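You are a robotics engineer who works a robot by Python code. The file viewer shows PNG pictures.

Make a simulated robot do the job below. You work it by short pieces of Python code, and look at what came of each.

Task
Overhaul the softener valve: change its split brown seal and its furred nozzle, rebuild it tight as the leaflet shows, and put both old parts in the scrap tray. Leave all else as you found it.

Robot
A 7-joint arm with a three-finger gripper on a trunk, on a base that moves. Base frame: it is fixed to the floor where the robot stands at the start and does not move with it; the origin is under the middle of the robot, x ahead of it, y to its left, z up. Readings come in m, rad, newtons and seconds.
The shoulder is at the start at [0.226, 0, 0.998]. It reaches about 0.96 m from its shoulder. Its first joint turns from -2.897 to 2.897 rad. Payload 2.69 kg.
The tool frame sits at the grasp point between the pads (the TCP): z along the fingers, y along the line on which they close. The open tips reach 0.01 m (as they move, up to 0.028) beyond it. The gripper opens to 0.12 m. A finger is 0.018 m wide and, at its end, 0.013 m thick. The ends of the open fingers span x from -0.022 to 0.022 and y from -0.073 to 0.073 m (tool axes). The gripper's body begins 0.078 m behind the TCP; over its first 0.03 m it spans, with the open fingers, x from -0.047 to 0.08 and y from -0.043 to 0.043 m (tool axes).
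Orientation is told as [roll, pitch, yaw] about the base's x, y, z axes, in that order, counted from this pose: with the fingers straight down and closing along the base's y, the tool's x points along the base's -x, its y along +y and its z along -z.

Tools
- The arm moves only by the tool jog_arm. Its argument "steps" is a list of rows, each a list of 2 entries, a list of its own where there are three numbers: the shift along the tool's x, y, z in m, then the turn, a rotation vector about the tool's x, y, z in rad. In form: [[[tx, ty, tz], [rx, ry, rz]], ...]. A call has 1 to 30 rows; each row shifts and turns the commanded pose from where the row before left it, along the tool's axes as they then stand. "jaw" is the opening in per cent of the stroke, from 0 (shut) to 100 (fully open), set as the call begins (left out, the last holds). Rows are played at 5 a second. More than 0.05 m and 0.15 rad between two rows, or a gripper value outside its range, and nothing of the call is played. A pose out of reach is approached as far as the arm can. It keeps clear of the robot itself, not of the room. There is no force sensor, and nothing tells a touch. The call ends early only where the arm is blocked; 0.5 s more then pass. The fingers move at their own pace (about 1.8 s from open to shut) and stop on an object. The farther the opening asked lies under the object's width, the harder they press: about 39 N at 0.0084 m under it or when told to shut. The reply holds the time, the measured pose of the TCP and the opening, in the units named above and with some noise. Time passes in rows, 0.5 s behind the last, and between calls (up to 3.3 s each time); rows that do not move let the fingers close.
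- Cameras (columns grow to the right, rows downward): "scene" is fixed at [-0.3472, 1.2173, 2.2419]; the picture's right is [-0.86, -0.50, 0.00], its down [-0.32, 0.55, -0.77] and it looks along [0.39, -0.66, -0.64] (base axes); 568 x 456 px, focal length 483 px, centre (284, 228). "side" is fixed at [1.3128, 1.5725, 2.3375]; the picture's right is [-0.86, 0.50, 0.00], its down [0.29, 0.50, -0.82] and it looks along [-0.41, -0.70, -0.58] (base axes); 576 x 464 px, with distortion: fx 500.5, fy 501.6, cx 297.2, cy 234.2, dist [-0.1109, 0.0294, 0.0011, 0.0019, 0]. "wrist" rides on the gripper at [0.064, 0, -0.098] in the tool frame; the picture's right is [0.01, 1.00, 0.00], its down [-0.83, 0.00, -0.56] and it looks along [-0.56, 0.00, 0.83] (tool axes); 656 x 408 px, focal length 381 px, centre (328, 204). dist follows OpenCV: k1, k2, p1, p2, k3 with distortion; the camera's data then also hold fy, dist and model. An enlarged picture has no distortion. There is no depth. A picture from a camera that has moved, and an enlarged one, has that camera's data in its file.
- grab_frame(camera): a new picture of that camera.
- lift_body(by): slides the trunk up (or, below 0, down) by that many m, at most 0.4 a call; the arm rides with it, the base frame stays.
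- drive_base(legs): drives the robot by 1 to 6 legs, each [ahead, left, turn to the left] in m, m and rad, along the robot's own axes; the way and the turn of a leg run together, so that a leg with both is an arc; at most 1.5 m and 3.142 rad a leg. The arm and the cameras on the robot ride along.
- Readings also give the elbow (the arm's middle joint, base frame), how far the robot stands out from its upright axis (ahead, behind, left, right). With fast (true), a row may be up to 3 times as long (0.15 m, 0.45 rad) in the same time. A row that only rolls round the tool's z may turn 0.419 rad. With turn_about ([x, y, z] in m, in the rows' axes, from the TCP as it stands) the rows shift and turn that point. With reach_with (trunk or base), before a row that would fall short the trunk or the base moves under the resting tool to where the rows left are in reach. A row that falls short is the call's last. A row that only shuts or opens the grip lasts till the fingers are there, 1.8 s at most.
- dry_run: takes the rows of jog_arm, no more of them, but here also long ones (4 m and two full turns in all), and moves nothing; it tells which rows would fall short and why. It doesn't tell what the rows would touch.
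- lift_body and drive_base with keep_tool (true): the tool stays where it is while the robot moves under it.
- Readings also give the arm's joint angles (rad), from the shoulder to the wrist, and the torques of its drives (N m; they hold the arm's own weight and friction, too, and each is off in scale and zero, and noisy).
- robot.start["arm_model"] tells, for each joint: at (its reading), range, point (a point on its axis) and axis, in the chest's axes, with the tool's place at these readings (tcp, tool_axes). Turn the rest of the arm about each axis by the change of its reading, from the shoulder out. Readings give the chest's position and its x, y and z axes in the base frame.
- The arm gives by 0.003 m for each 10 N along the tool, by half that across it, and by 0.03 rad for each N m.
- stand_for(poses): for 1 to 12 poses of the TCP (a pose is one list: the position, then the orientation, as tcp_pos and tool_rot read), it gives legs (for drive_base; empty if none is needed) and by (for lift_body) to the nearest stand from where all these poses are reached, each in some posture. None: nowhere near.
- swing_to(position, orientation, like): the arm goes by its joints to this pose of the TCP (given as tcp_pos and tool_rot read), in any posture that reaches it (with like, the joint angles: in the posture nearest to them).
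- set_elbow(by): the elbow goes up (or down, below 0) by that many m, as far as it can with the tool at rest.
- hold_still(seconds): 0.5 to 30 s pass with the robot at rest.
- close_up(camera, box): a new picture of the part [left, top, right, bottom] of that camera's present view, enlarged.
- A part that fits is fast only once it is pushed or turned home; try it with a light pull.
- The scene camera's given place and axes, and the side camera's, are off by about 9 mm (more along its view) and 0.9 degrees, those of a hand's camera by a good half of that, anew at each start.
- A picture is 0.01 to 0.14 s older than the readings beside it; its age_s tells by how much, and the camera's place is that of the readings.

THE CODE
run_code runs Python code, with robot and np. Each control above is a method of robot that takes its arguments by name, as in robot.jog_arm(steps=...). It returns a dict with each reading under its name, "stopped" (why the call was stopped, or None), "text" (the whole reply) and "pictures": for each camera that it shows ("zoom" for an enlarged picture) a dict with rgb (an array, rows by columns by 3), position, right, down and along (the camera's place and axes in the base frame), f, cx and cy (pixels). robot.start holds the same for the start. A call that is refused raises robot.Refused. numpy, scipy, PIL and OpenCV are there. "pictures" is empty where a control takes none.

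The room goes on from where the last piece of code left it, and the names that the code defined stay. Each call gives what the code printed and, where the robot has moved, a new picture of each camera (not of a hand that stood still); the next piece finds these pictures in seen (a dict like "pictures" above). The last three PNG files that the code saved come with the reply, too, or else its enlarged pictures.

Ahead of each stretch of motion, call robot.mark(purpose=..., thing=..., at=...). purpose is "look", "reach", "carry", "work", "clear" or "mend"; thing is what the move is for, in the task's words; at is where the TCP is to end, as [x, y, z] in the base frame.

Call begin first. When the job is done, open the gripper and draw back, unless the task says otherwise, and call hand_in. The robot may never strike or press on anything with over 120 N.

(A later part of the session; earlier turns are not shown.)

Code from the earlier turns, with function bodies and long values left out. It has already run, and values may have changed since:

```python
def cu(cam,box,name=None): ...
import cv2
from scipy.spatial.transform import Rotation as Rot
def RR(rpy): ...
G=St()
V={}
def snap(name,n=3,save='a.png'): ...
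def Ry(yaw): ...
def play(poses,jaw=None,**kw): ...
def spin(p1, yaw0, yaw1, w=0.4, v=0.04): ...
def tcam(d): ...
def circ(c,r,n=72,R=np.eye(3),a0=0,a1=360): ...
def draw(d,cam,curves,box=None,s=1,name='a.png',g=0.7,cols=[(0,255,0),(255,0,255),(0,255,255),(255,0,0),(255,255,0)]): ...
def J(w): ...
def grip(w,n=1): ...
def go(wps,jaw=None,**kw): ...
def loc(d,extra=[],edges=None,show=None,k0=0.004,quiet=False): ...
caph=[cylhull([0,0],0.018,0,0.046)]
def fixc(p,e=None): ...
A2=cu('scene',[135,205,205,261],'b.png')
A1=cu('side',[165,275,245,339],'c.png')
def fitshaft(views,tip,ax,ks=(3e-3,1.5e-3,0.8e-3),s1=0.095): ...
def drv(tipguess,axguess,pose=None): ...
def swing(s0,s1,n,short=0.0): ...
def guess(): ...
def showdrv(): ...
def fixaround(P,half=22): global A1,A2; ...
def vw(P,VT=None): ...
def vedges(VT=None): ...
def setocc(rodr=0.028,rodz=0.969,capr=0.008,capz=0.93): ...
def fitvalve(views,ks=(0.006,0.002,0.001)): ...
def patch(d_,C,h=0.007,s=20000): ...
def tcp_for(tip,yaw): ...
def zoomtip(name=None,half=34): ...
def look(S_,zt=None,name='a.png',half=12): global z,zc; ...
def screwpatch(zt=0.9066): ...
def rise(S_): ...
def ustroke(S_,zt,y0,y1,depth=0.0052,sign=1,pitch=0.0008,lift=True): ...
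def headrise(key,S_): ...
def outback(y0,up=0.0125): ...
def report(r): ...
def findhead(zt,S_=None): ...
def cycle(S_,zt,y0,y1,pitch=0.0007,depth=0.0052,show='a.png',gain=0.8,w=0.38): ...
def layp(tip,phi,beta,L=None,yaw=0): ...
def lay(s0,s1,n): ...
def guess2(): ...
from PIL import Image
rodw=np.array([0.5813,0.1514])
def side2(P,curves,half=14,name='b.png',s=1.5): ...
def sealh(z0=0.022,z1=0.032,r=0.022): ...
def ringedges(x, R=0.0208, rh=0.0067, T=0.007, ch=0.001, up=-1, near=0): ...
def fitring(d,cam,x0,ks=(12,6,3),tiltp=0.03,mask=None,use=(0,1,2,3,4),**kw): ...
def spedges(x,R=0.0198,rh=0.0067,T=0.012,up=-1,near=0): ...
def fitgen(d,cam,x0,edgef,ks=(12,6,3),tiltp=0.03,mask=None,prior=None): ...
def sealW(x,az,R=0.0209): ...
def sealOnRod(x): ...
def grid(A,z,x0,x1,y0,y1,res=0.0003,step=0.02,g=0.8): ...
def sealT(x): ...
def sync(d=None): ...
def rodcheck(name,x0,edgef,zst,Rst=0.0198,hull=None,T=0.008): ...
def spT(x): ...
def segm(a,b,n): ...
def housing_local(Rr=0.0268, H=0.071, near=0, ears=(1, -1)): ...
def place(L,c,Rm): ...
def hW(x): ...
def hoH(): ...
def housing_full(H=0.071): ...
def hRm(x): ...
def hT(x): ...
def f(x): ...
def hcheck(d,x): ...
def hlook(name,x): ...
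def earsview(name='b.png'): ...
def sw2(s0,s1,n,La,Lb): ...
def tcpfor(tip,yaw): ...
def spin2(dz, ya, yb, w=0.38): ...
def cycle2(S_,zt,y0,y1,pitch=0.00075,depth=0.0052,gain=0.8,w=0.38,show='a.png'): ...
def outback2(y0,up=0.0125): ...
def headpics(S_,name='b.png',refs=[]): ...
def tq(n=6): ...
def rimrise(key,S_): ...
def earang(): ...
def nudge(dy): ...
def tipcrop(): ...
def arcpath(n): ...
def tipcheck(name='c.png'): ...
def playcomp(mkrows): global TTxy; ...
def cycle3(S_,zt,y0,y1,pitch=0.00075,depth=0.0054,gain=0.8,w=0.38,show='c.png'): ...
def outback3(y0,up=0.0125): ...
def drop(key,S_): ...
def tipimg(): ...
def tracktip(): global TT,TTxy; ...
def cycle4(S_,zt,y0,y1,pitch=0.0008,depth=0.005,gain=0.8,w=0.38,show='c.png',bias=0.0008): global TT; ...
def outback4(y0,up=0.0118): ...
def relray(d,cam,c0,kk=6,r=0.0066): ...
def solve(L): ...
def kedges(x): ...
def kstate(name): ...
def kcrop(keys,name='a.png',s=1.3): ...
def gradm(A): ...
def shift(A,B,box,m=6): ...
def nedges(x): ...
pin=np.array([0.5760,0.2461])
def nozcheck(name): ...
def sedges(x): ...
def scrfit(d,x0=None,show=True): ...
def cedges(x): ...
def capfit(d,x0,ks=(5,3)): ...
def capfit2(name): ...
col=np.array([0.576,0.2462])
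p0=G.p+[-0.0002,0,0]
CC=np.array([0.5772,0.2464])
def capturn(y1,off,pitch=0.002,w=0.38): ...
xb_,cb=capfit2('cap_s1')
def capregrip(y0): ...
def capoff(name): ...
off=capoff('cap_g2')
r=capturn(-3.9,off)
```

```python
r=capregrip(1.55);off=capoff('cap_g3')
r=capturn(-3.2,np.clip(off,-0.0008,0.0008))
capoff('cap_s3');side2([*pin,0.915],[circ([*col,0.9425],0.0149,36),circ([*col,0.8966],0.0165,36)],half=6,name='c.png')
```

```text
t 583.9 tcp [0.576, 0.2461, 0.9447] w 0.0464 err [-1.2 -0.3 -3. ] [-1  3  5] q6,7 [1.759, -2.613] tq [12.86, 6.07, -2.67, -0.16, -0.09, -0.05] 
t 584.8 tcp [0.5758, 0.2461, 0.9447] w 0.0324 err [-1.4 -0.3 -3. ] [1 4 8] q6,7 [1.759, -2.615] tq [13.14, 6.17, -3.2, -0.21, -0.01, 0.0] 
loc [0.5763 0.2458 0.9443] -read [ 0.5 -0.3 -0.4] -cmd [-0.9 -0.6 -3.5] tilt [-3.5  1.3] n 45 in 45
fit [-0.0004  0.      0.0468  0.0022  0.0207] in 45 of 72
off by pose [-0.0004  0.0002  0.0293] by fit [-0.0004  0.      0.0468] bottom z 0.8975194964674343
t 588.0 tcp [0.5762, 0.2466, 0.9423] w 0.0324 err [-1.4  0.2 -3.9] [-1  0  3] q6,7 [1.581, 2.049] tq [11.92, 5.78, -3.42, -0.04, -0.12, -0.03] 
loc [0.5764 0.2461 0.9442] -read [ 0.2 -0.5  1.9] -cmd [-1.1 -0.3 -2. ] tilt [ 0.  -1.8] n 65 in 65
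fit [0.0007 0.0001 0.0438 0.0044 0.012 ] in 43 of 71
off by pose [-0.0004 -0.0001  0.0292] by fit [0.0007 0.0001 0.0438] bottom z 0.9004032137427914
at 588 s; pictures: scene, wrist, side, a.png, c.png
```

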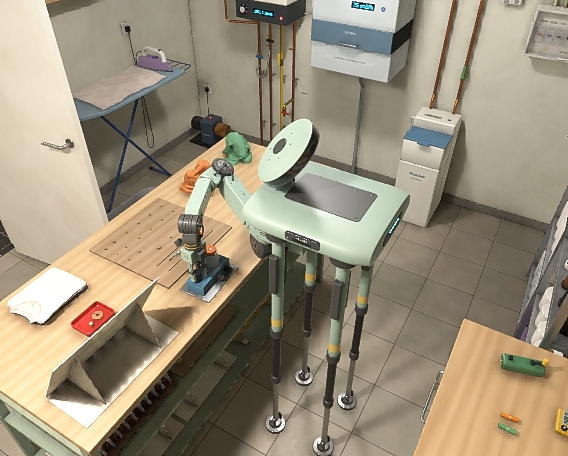

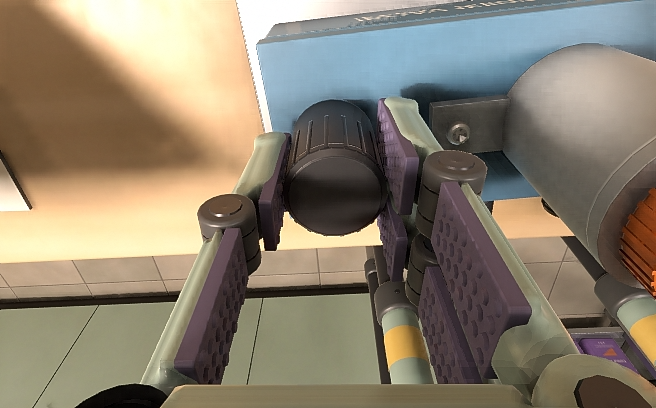

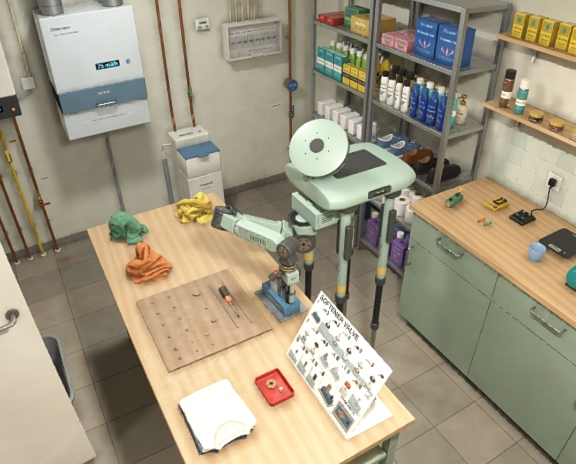

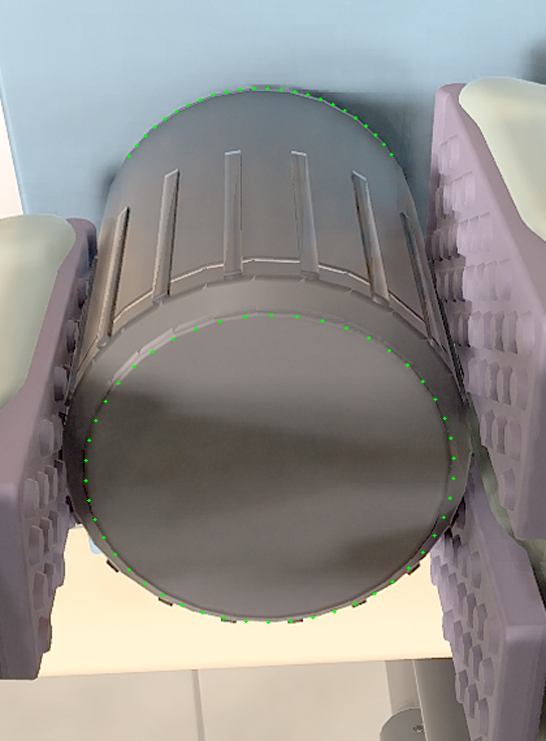

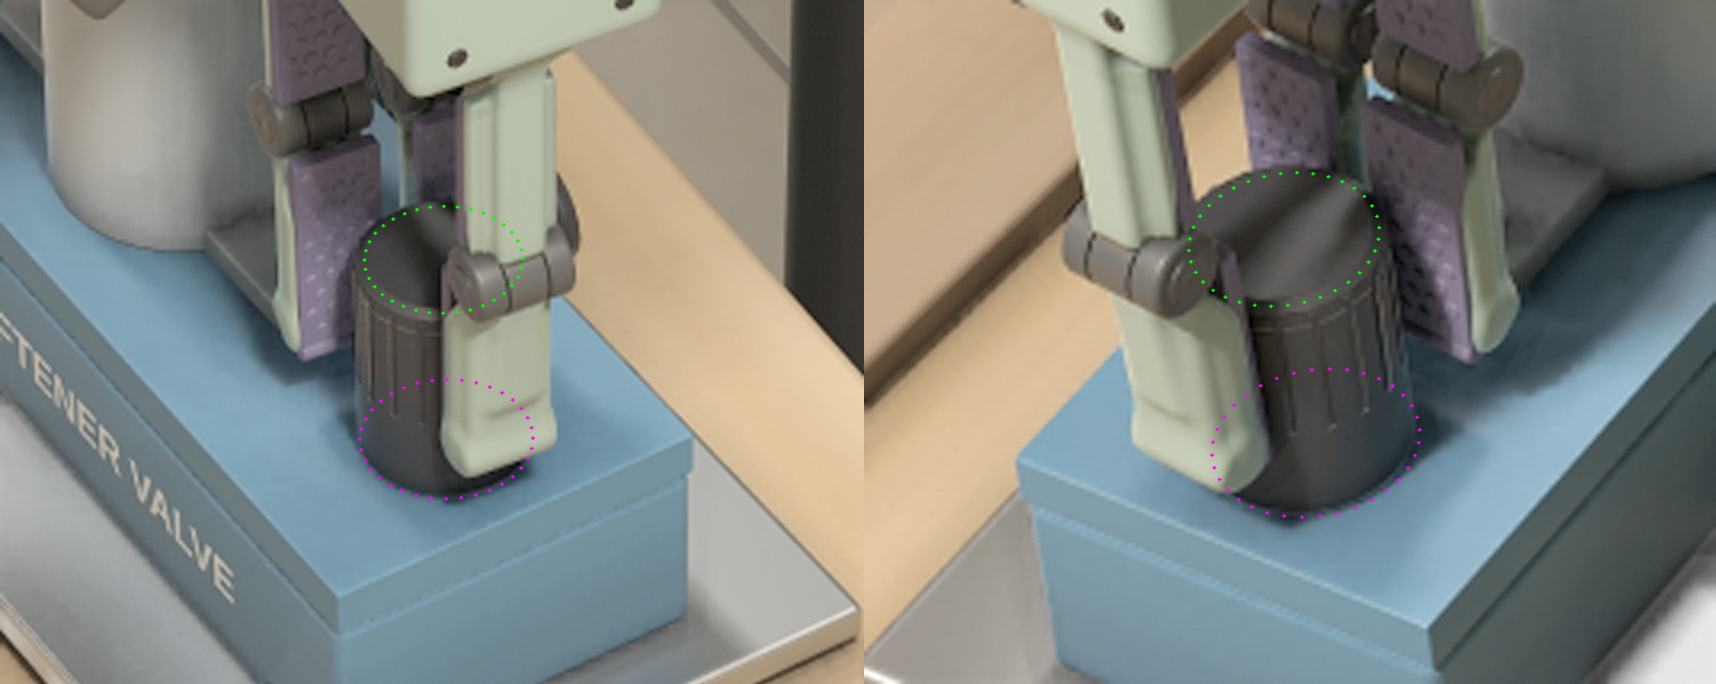

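```python
r=capregrip(1.55);off=np.clip(capoff('cap_g4'),-0.0008,0.0008)
r=capturn(-0.55,off)
def capnudge(dy,pitch=0.002):
    R=Ry(G.yaw+dy);r=play([(np.array([*CC,G.p[2]+pitch*dy/2/np.pi])-R@[off[0],off[1],0],R)]);G.yaw+=dy;return r
for k in range(9):
    er=Rot.from_matrix(RR(r['tool_rot'])@G.R.T).as_rotvec()[2]
    if r['joint torques'][6]>0.2 or er>0.022: break
    r=capnudge(-0.3)
print('turned in this stroke',1.55-G.yaw)
capoff('cap_s4');side2([*pin,0.915],[circ([*col,0.9425],0.0149,36),circ([*col,0.8966],0.0165,36)],half=6,name='c.png')
```

```text
t 591.4 tcp [0.5769, 0.2466, 0.9433] w 0.0465 err [-0.3  0.2 -2.9] [1 5 4] q6,7 [1.761, -2.611] tq [12.95, 5.87, -3.24, -0.12, -0.07, -0.01] 
t 592.3 tcp [0.5754, 0.2447, 0.9436] w 0.0324 err [-1.8 -1.7 -2.6] [-1  4  6] q6,7 [1.761, -2.615] tq [13.15, 6.4, -3.34, -0.72, -0.37, 0.0] 
loc [0.5763 0.2448 0.9432] -read [ 0.9  0.1 -0.4] -cmd [-0.9 -1.6 -3.1] tilt [-4.6 -0.7] n 47 in 47
fit [-0.0014  0.      0.0472  0.0048  0.0221] in 50 of 72
off by pose [-0.0014  0.0002  0.0282] by fit [-0.0014  0.      0.0472] bottom z 0.8959283342972237
t 594.1 tcp [0.5744, 0.246, 0.9431] w 0.0324 err [-2.1 -0.8 -2.5] [ 5  2 -1] q6,7 [1.574, -0.593] tq [12.08, 5.33, -4.31, -0.53, 0.77, -0.05] 
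t 594.8 tcp [0.5746, 0.2462, 0.943] w 0.0324 err [-2.1 -0.8 -2.5] [ 6 -3  6] q6,7 [1.58, -0.3] tq [11.89, 5.89, -3.56, -0.58, 0.58, 0.03] 
t 595.5 tcp [0.5749, 0.2465, 0.9429] w 0.0324 err [-2.  -0.6 -2.5] [ 5 -1  5] q6,7 [1.578, 0.003] tq [11.62, 6.12, -4.19, 0.18, 0.74, -0.01] 
t 596.2 tcp [0.576, 0.2474, 0.9426] w 0.0324 err [-1.1  0.2 -2.7] [ 2 -4 11] q6,7 [1.581, 0.298] tq [11.22, 5.5, -3.69, 0.15, -0.07, 0.14] 
t 596.9 tcp [0.5762, 0.2467, 0.9432] w 0.0324 err [-1.1 -0.5 -2. ] [-5  5 13] q6,7 [1.59, 0.595] tq [11.1, 6.6, -4.69, -0.57, -0.93, 0.37] 
turned in this stroke 3.3000000000000003
loc [0.5756 0.2461 0.9416] -read [-0.6 -0.6 -1.6] -cmd [-1.8 -1.1 -3.6] tilt [-5.  -5.5] n 85 in 73
fit [ 0.0007  0.0005  0.0469 -0.0052  0.0311] in 52 of 72
off by pose [0.0004 0.0005 0.0266] by fit [0.0007 0.0005 0.0469] bottom z 0.8946461772111519
at 597 s; pictures: scene, wrist, side, a.png, c.png
```

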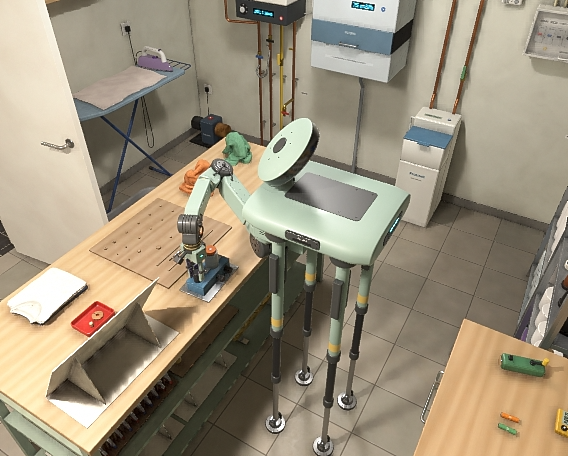

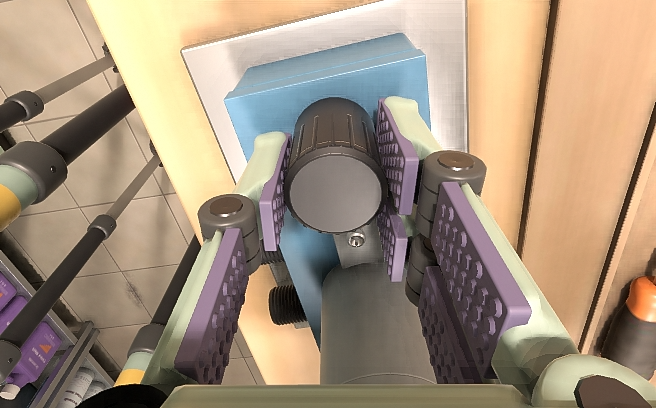

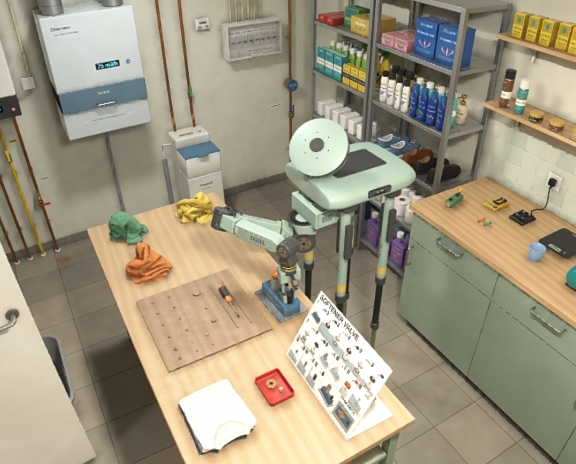

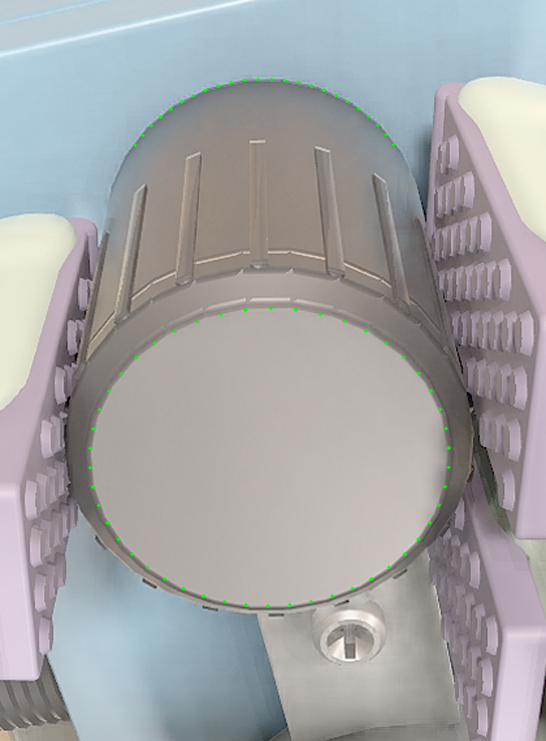

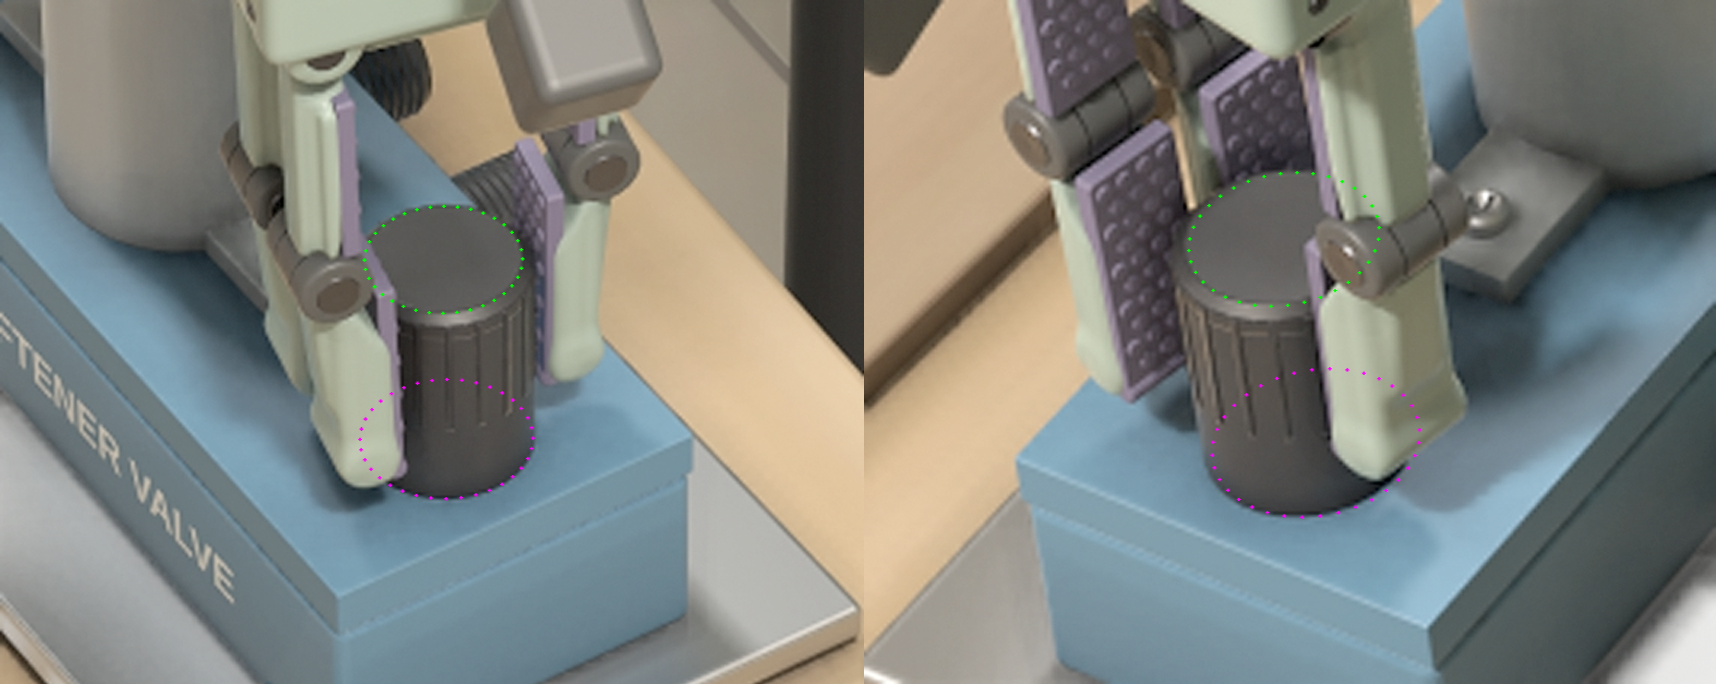

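```python
fixaround(np.array([*col,0.915]),6);REFV=(A1,A2);off=np.array([-0.0002,0.0002])
for k in range(4):
    r=capnudge(-0.14,pitch=0)
    fixaround(np.array([*col,0.915]),6)
    sh=[shift(REFV[0],A1,(20,20,130,330)),shift(REFV[1],A2,(90,280,400,440))];print('valve shift px',sh)
    if r['joint torques'][6]>0.62 or max(abs(s[0])+abs(s[1]) for s in sh)>1.6: break
print('turned in this stroke',1.55-G.yaw)
capoff('cap_s5');side2([*pin,0.915],[circ([*col,0.9425],0.0149,36),circ([*col,0.8966],0.0165,36)],half=6,name='c.png')
```

```text
t 597.4 tcp [0.5761, 0.2472, 0.9432] w 0.0324 err [-1.   0.5 -2. ] [-8 12 18] q6,7 [1.562, 0.712] tq [12.26, 5.94, -3.44, -0.26, -0.15, 0.48] 
valve shift px [(np.float64(0.0), np.float64(0.0), 0.99), (np.float64(0.0), np.float64(0.0), 0.71)]
t 597.9 tcp [0.5755, 0.2478, 0.9422] w 0.0324 err [-1.6  1.1 -3. ] [-1 14 18] q6,7 [1.587, 0.864] tq [11.81, 5.98, -3.27, 0.19, 0.13, 0.5] 
valve shift px [(np.float64(0.0), np.float64(0.0), 0.99), (np.float64(-0.125), np.float64(0.0), 0.68)]
t 598.4 tcp [0.5772, 0.2477, 0.9426] w 0.0324 err [ 0.1  1.  -2.6] [-1 15 19] q6,7 [1.559, 0.983] tq [12.44, 6.76, -3.2, 0.37, 0.03, 0.53] 
valve shift px [(np.float64(0.0), np.float64(0.0), 0.98), (np.float64(-0.125), np.float64(-0.125), 0.59)]
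t 598.9 tcp [0.5774, 0.2474, 0.9428] w 0.0324 err [ 0.2  0.7 -2.4] [ 6  1 25] q6,7 [1.588, 1.141] tq [12.57, 6.11, -3.06, 0.83, 0.62, 0.53] 
valve shift px [(np.float64(0.0), np.float64(0.0), 0.97), (np.float64(-0.125), np.float64(0.0), 0.53)]
turned in this stroke 3.8600000000000003
loc [0.5769 0.2482 0.9421] -read [-0.5  0.8 -0.7] -cmd [-0.2  1.5 -3.1] tilt [-1.2  7.1] n 64 in 60
fit [-0.0015  0.0005  0.046  -0.0085  0.0028] in 53 of 72
off by pose [-0.0023  0.0007  0.0271] by fit [-0.0015  0.0005  0.046 ] bottom z 0.8960904375716713
at 599 s; pictures: scene, wrist, side, a.png, c.png
```

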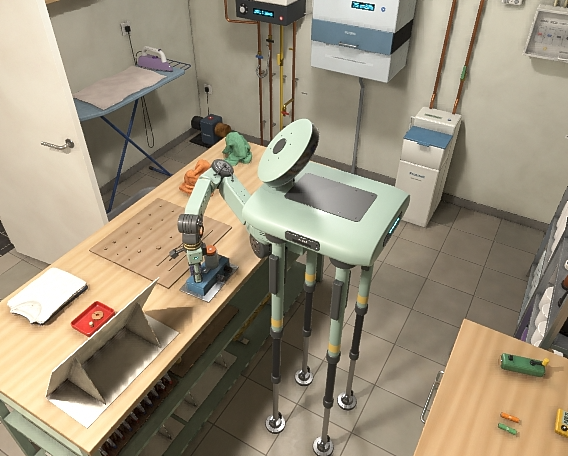

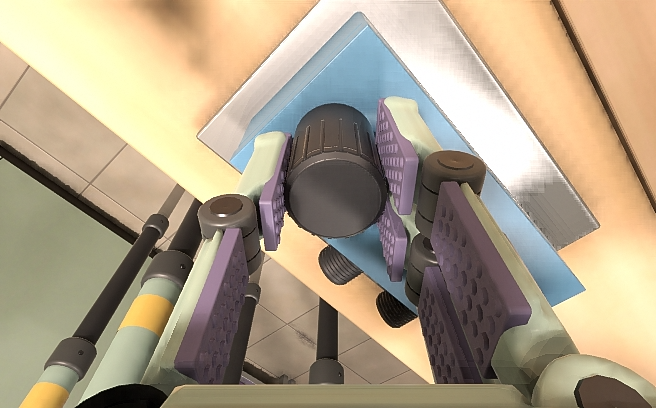

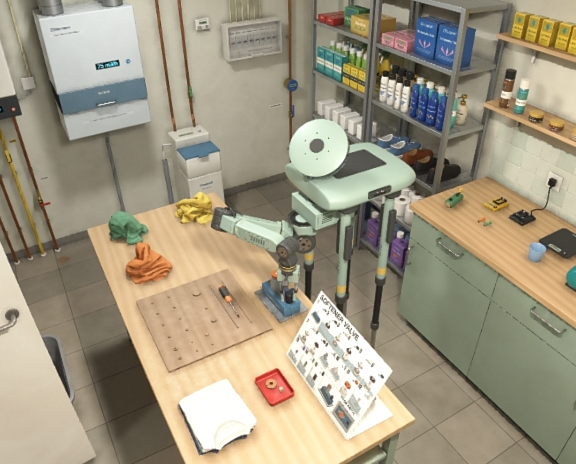

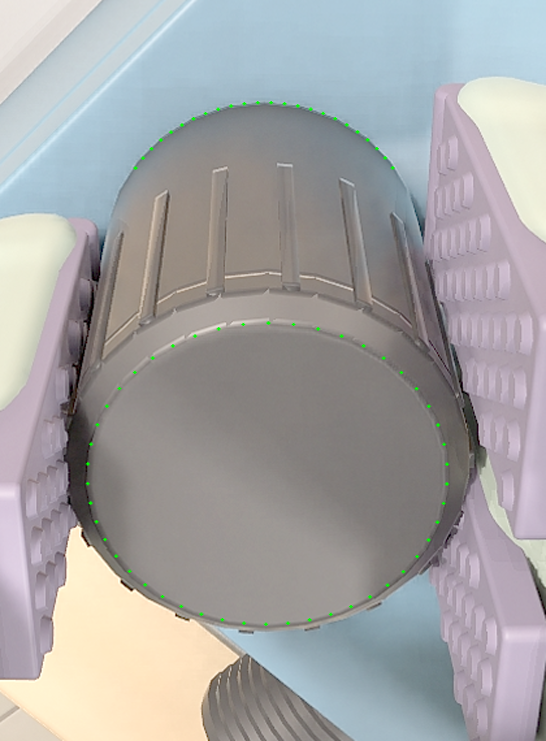

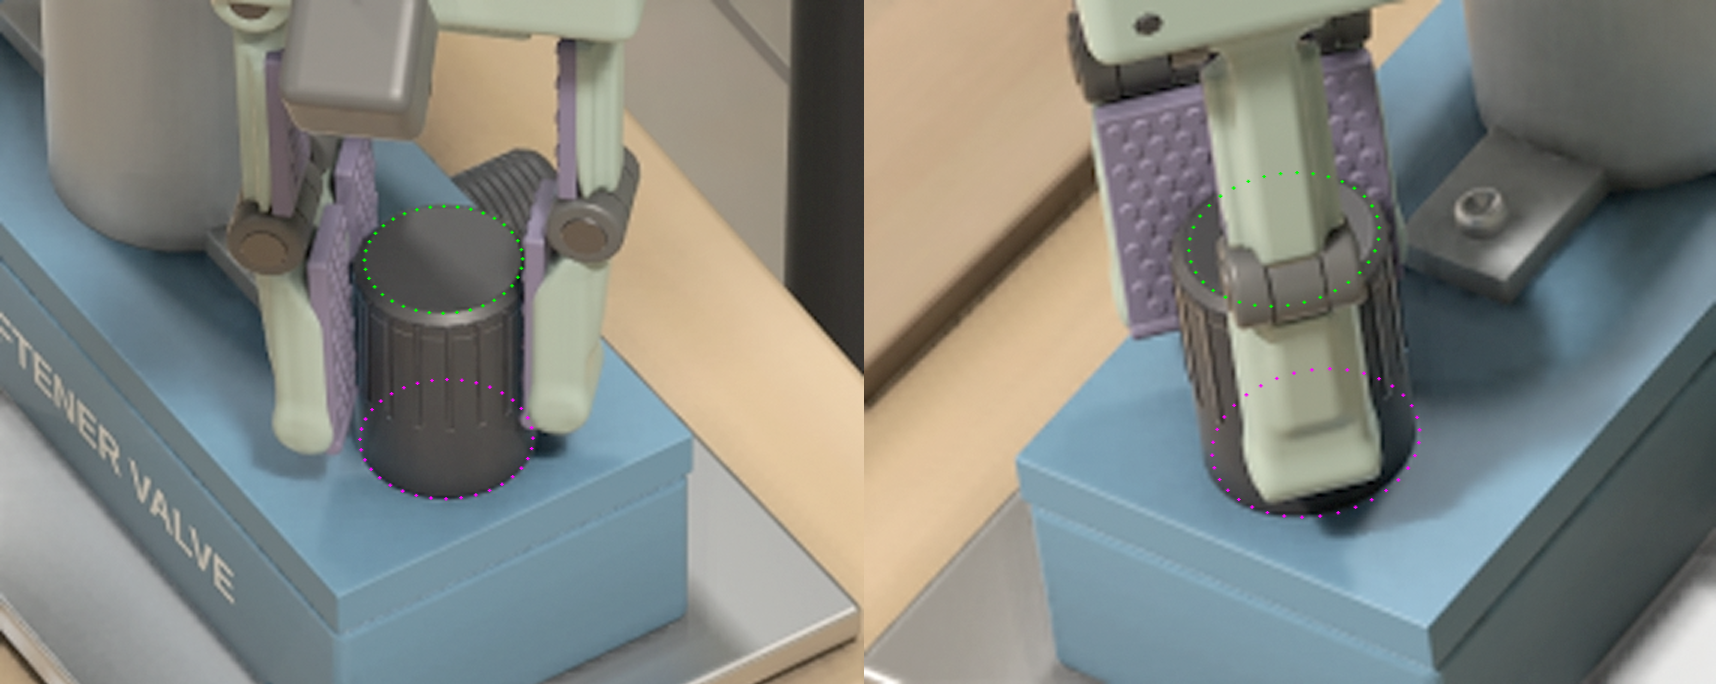

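```python
robot.mark(purpose='clear',thing='black cap',at=[*col,1.03])
r=play([(G.p,G.R)],jaw=J(0.052))
r=go([(G.p+[0,0,0.045],G.yaw,0.025),(G.p+[0.0,0.0,0.085],G.yaw)],jaw=0.08,blend=0.005)
d=snap('fin1',3,'a.png')
side2([0.578,0.19,0.925],[],half=20,name='c.png')
```

```text
t 599.7 tcp [0.5768, 0.2471, 0.9434] w 0.0523 err [-0.4  0.4 -1.8] [0 3 3] q6,7 [1.588, 1.161] tq [12.23, 5.72, -4.12, -0.02, -0.09, -0.06] 
t 600.9 tcp [0.5774, 0.2473, 1.0283] w 0.0799 err [ 0.2  0.6 -1.9] [2 2 3] q6,7 [1.724, 1.124] tq [12.1, 5.59, -4.68, -0.12, -0.04, -0.04]
at 601 s; pictures: scene, wrist, side, a.png, c.png
```

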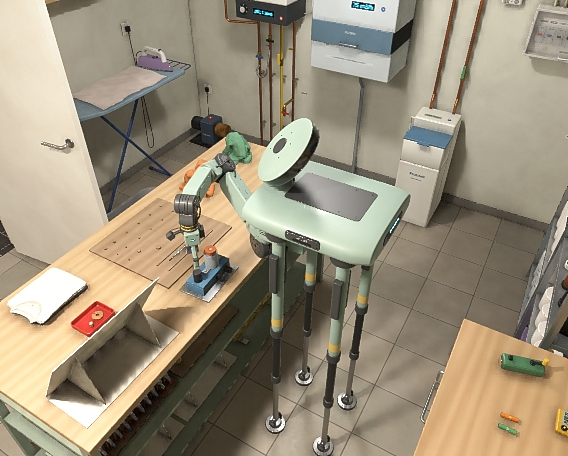

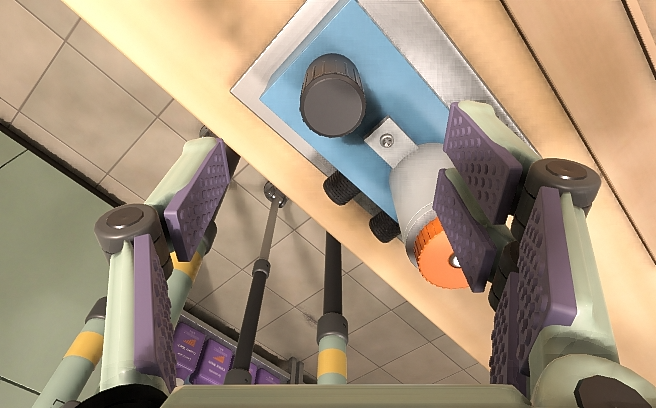

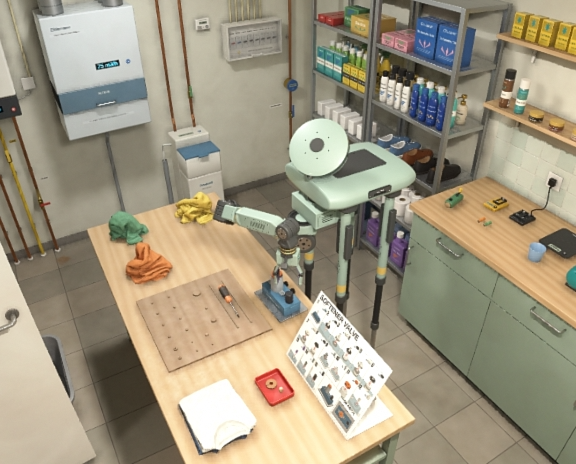

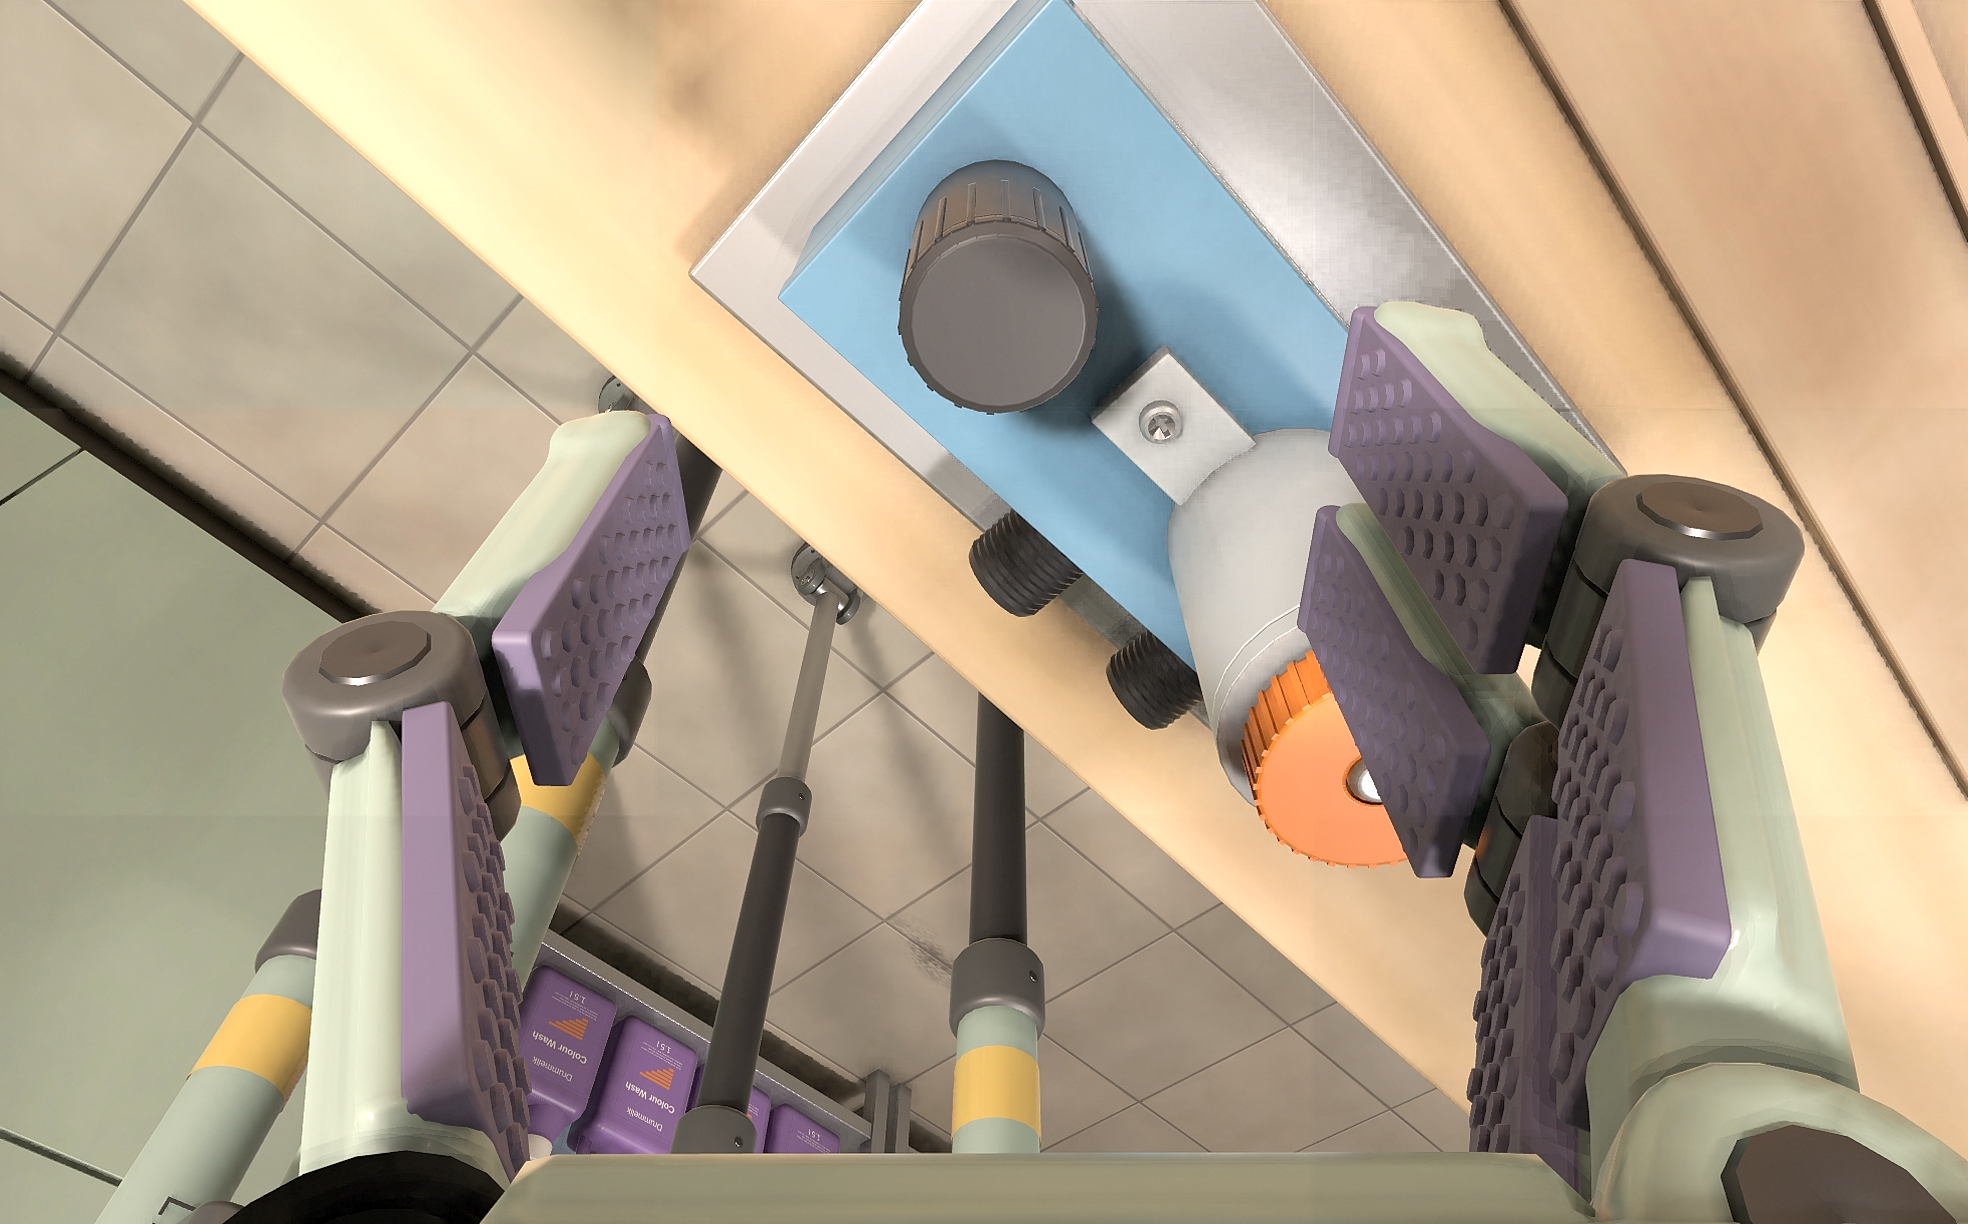

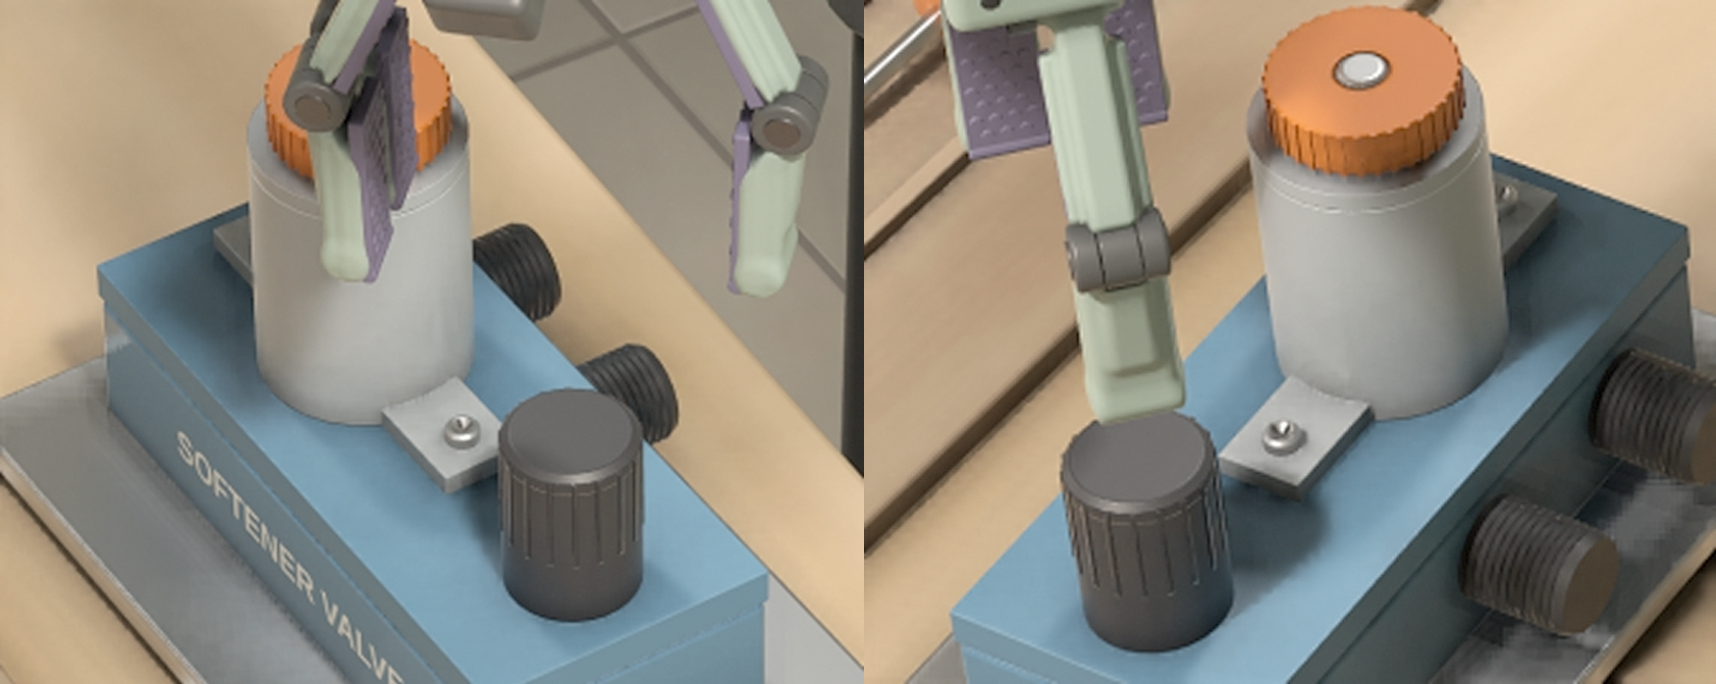

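```python
L_=[]
for k in ['kn_d','scr_pin','scr_done']:
    d=V[k];L_.append(relray(d,d['cam'],np.array([0.5808,0.1516,0.981]),6))
fixaround(np.array([*rodw,0.975]),8);L_.append(relray(A2,fixc(A2),np.array([0.5812,0.1512,0.981]),5))
solve(L_[:3])
tr=cu('side',[245,360,305,408]);bd=cu('side',[130,262,310,378])
Image.fromarray(np.hstack([cv2.resize(x['rgb'],(int(x['rgb'].shape[1]*600/x['rgb'].shape[0]),600),interpolation=cv2.INTER_CUBIC) for x in(tr,bd)])).save('a.png')
s0=robot.start['pictures'];n1=robot.grab_frame(camera='side')['pictures']['side']['rgb'];n2=robot.grab_frame(camera='scene')['pictures']['scene']['rgb']
Image.fromarray(np.vstack([np.hstack([cv2.resize(a,(864,696),interpolation=cv2.INTER_CUBIC) for a in pr]) for pr in((s0['side']['rgb'],n1),(s0['scene']['rgb'],n2))])).save('b.png')
```

```text
hole [0.5804 0.1517 0.981  0.0066] 72 housing [0.5809 0.1517] 70 diff [-0.54 -0.03] slope [ 0.3307 -0.432 ]
hole [0.5806 0.1511 0.981  0.0065] 63 housing [0.5811 0.1512] 56 diff [-0.44 -0.11] slope [-0.1204  1.4783]
hole [0.5809 0.1495 0.981  0.0066] 61 housing [0.5813 0.1501] 57 diff [-0.37 -0.6 ] slope [-0.0945  1.5094]
hole [0.581  0.1512 0.981  0.0061] 51 housing [0.5821 0.1508] 57 diff [-1.1   0.36] slope [-0.7433  0.8425]
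dx,dy,dz(rel 0.981) mm [-0.44 -0.09  0.18] res [ 0.04  0.01  0.02 -0.25 -0.06  0.24]
at 601 s; pictures: a.png, b.png
```

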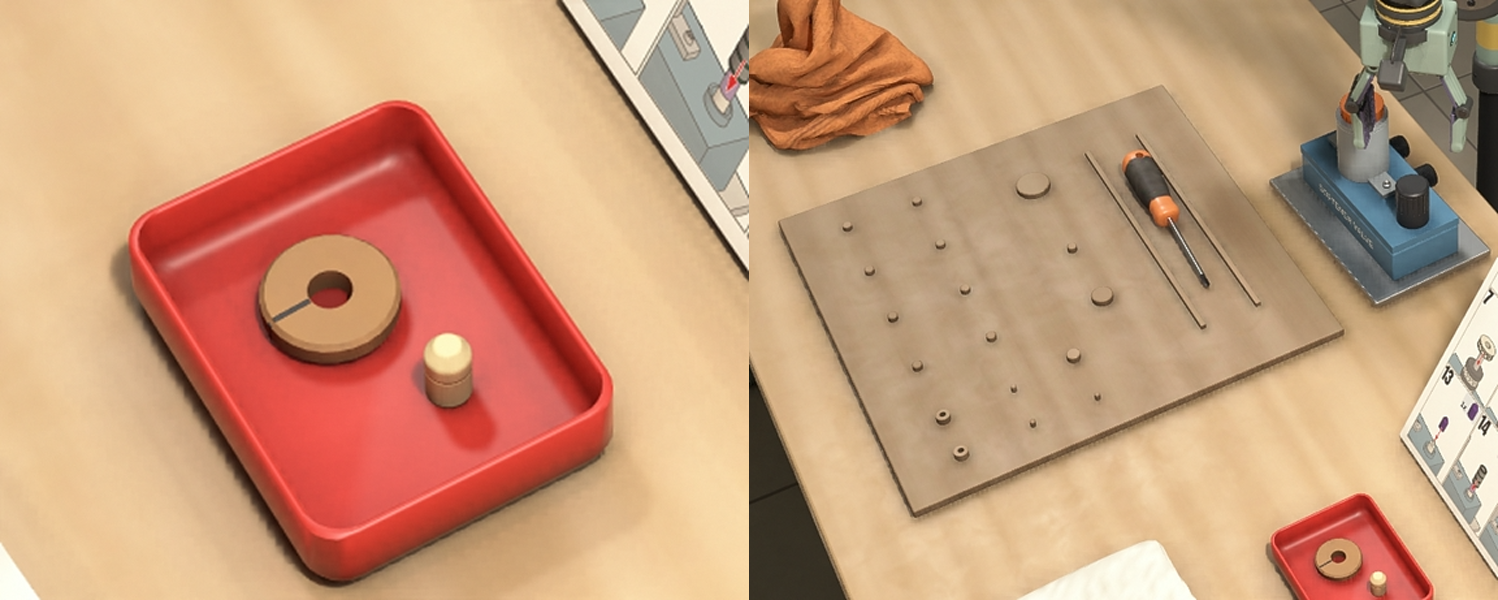

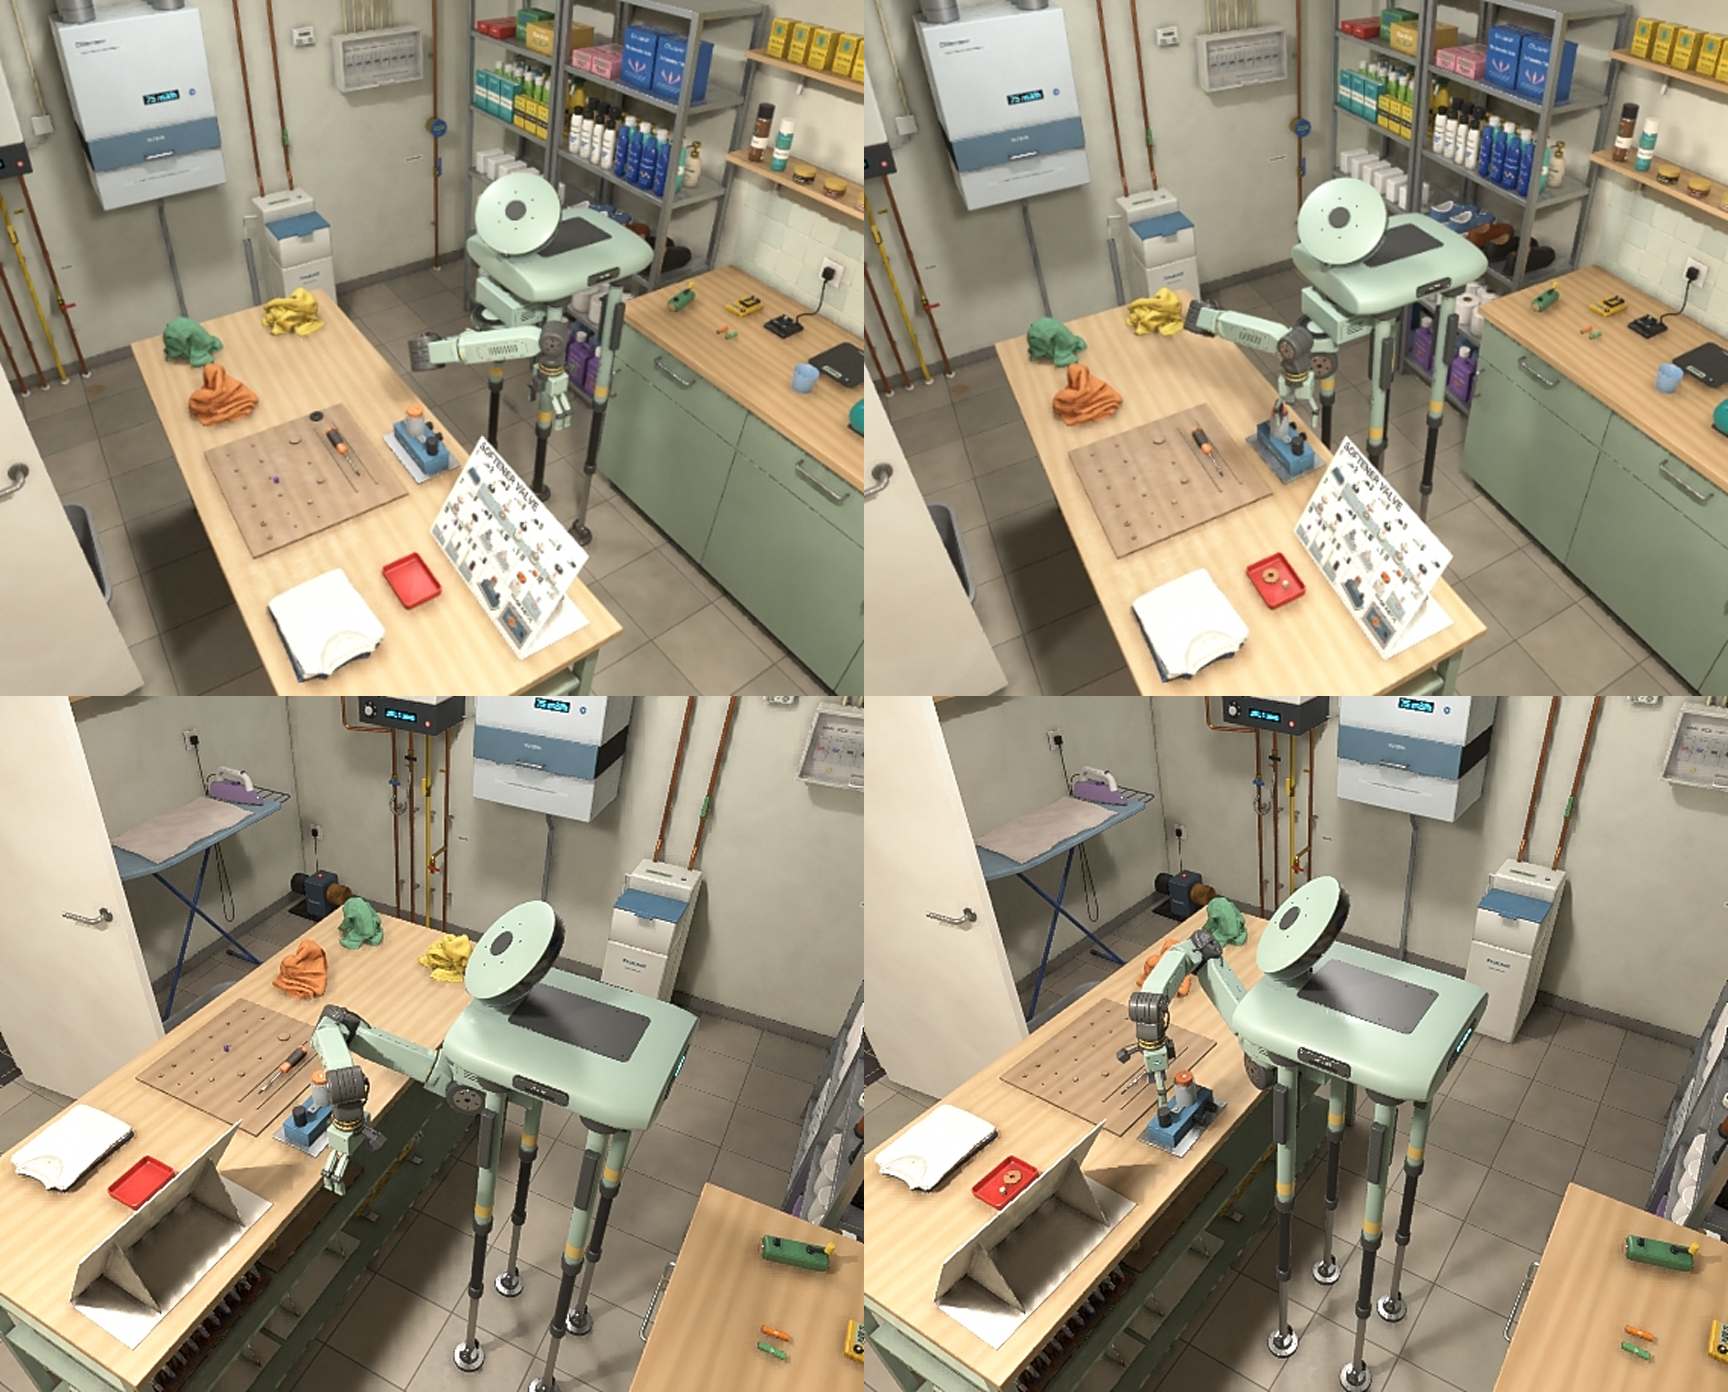

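```python
robot.mark(purpose='clear',thing='softener valve',at=[0.565,0.26,1.13])
r=go([([0.565,0.26,1.13],G.yaw)],jaw=0.12)
side2([0.578,0.19,0.925],[],half=20,name='c.png')
```

```text
t 602.2 tcp [0.5647, 0.2613, 1.1276] w 0.1196 err [-0.3  1.3 -2.4] [0 3 5] q6,7 [1.866, 1.114] tq [10.71, 5.11, -5.28, -0.07, -0.17, -0.03]
at 602 s; pictures: scene, wrist, side, c.png
```

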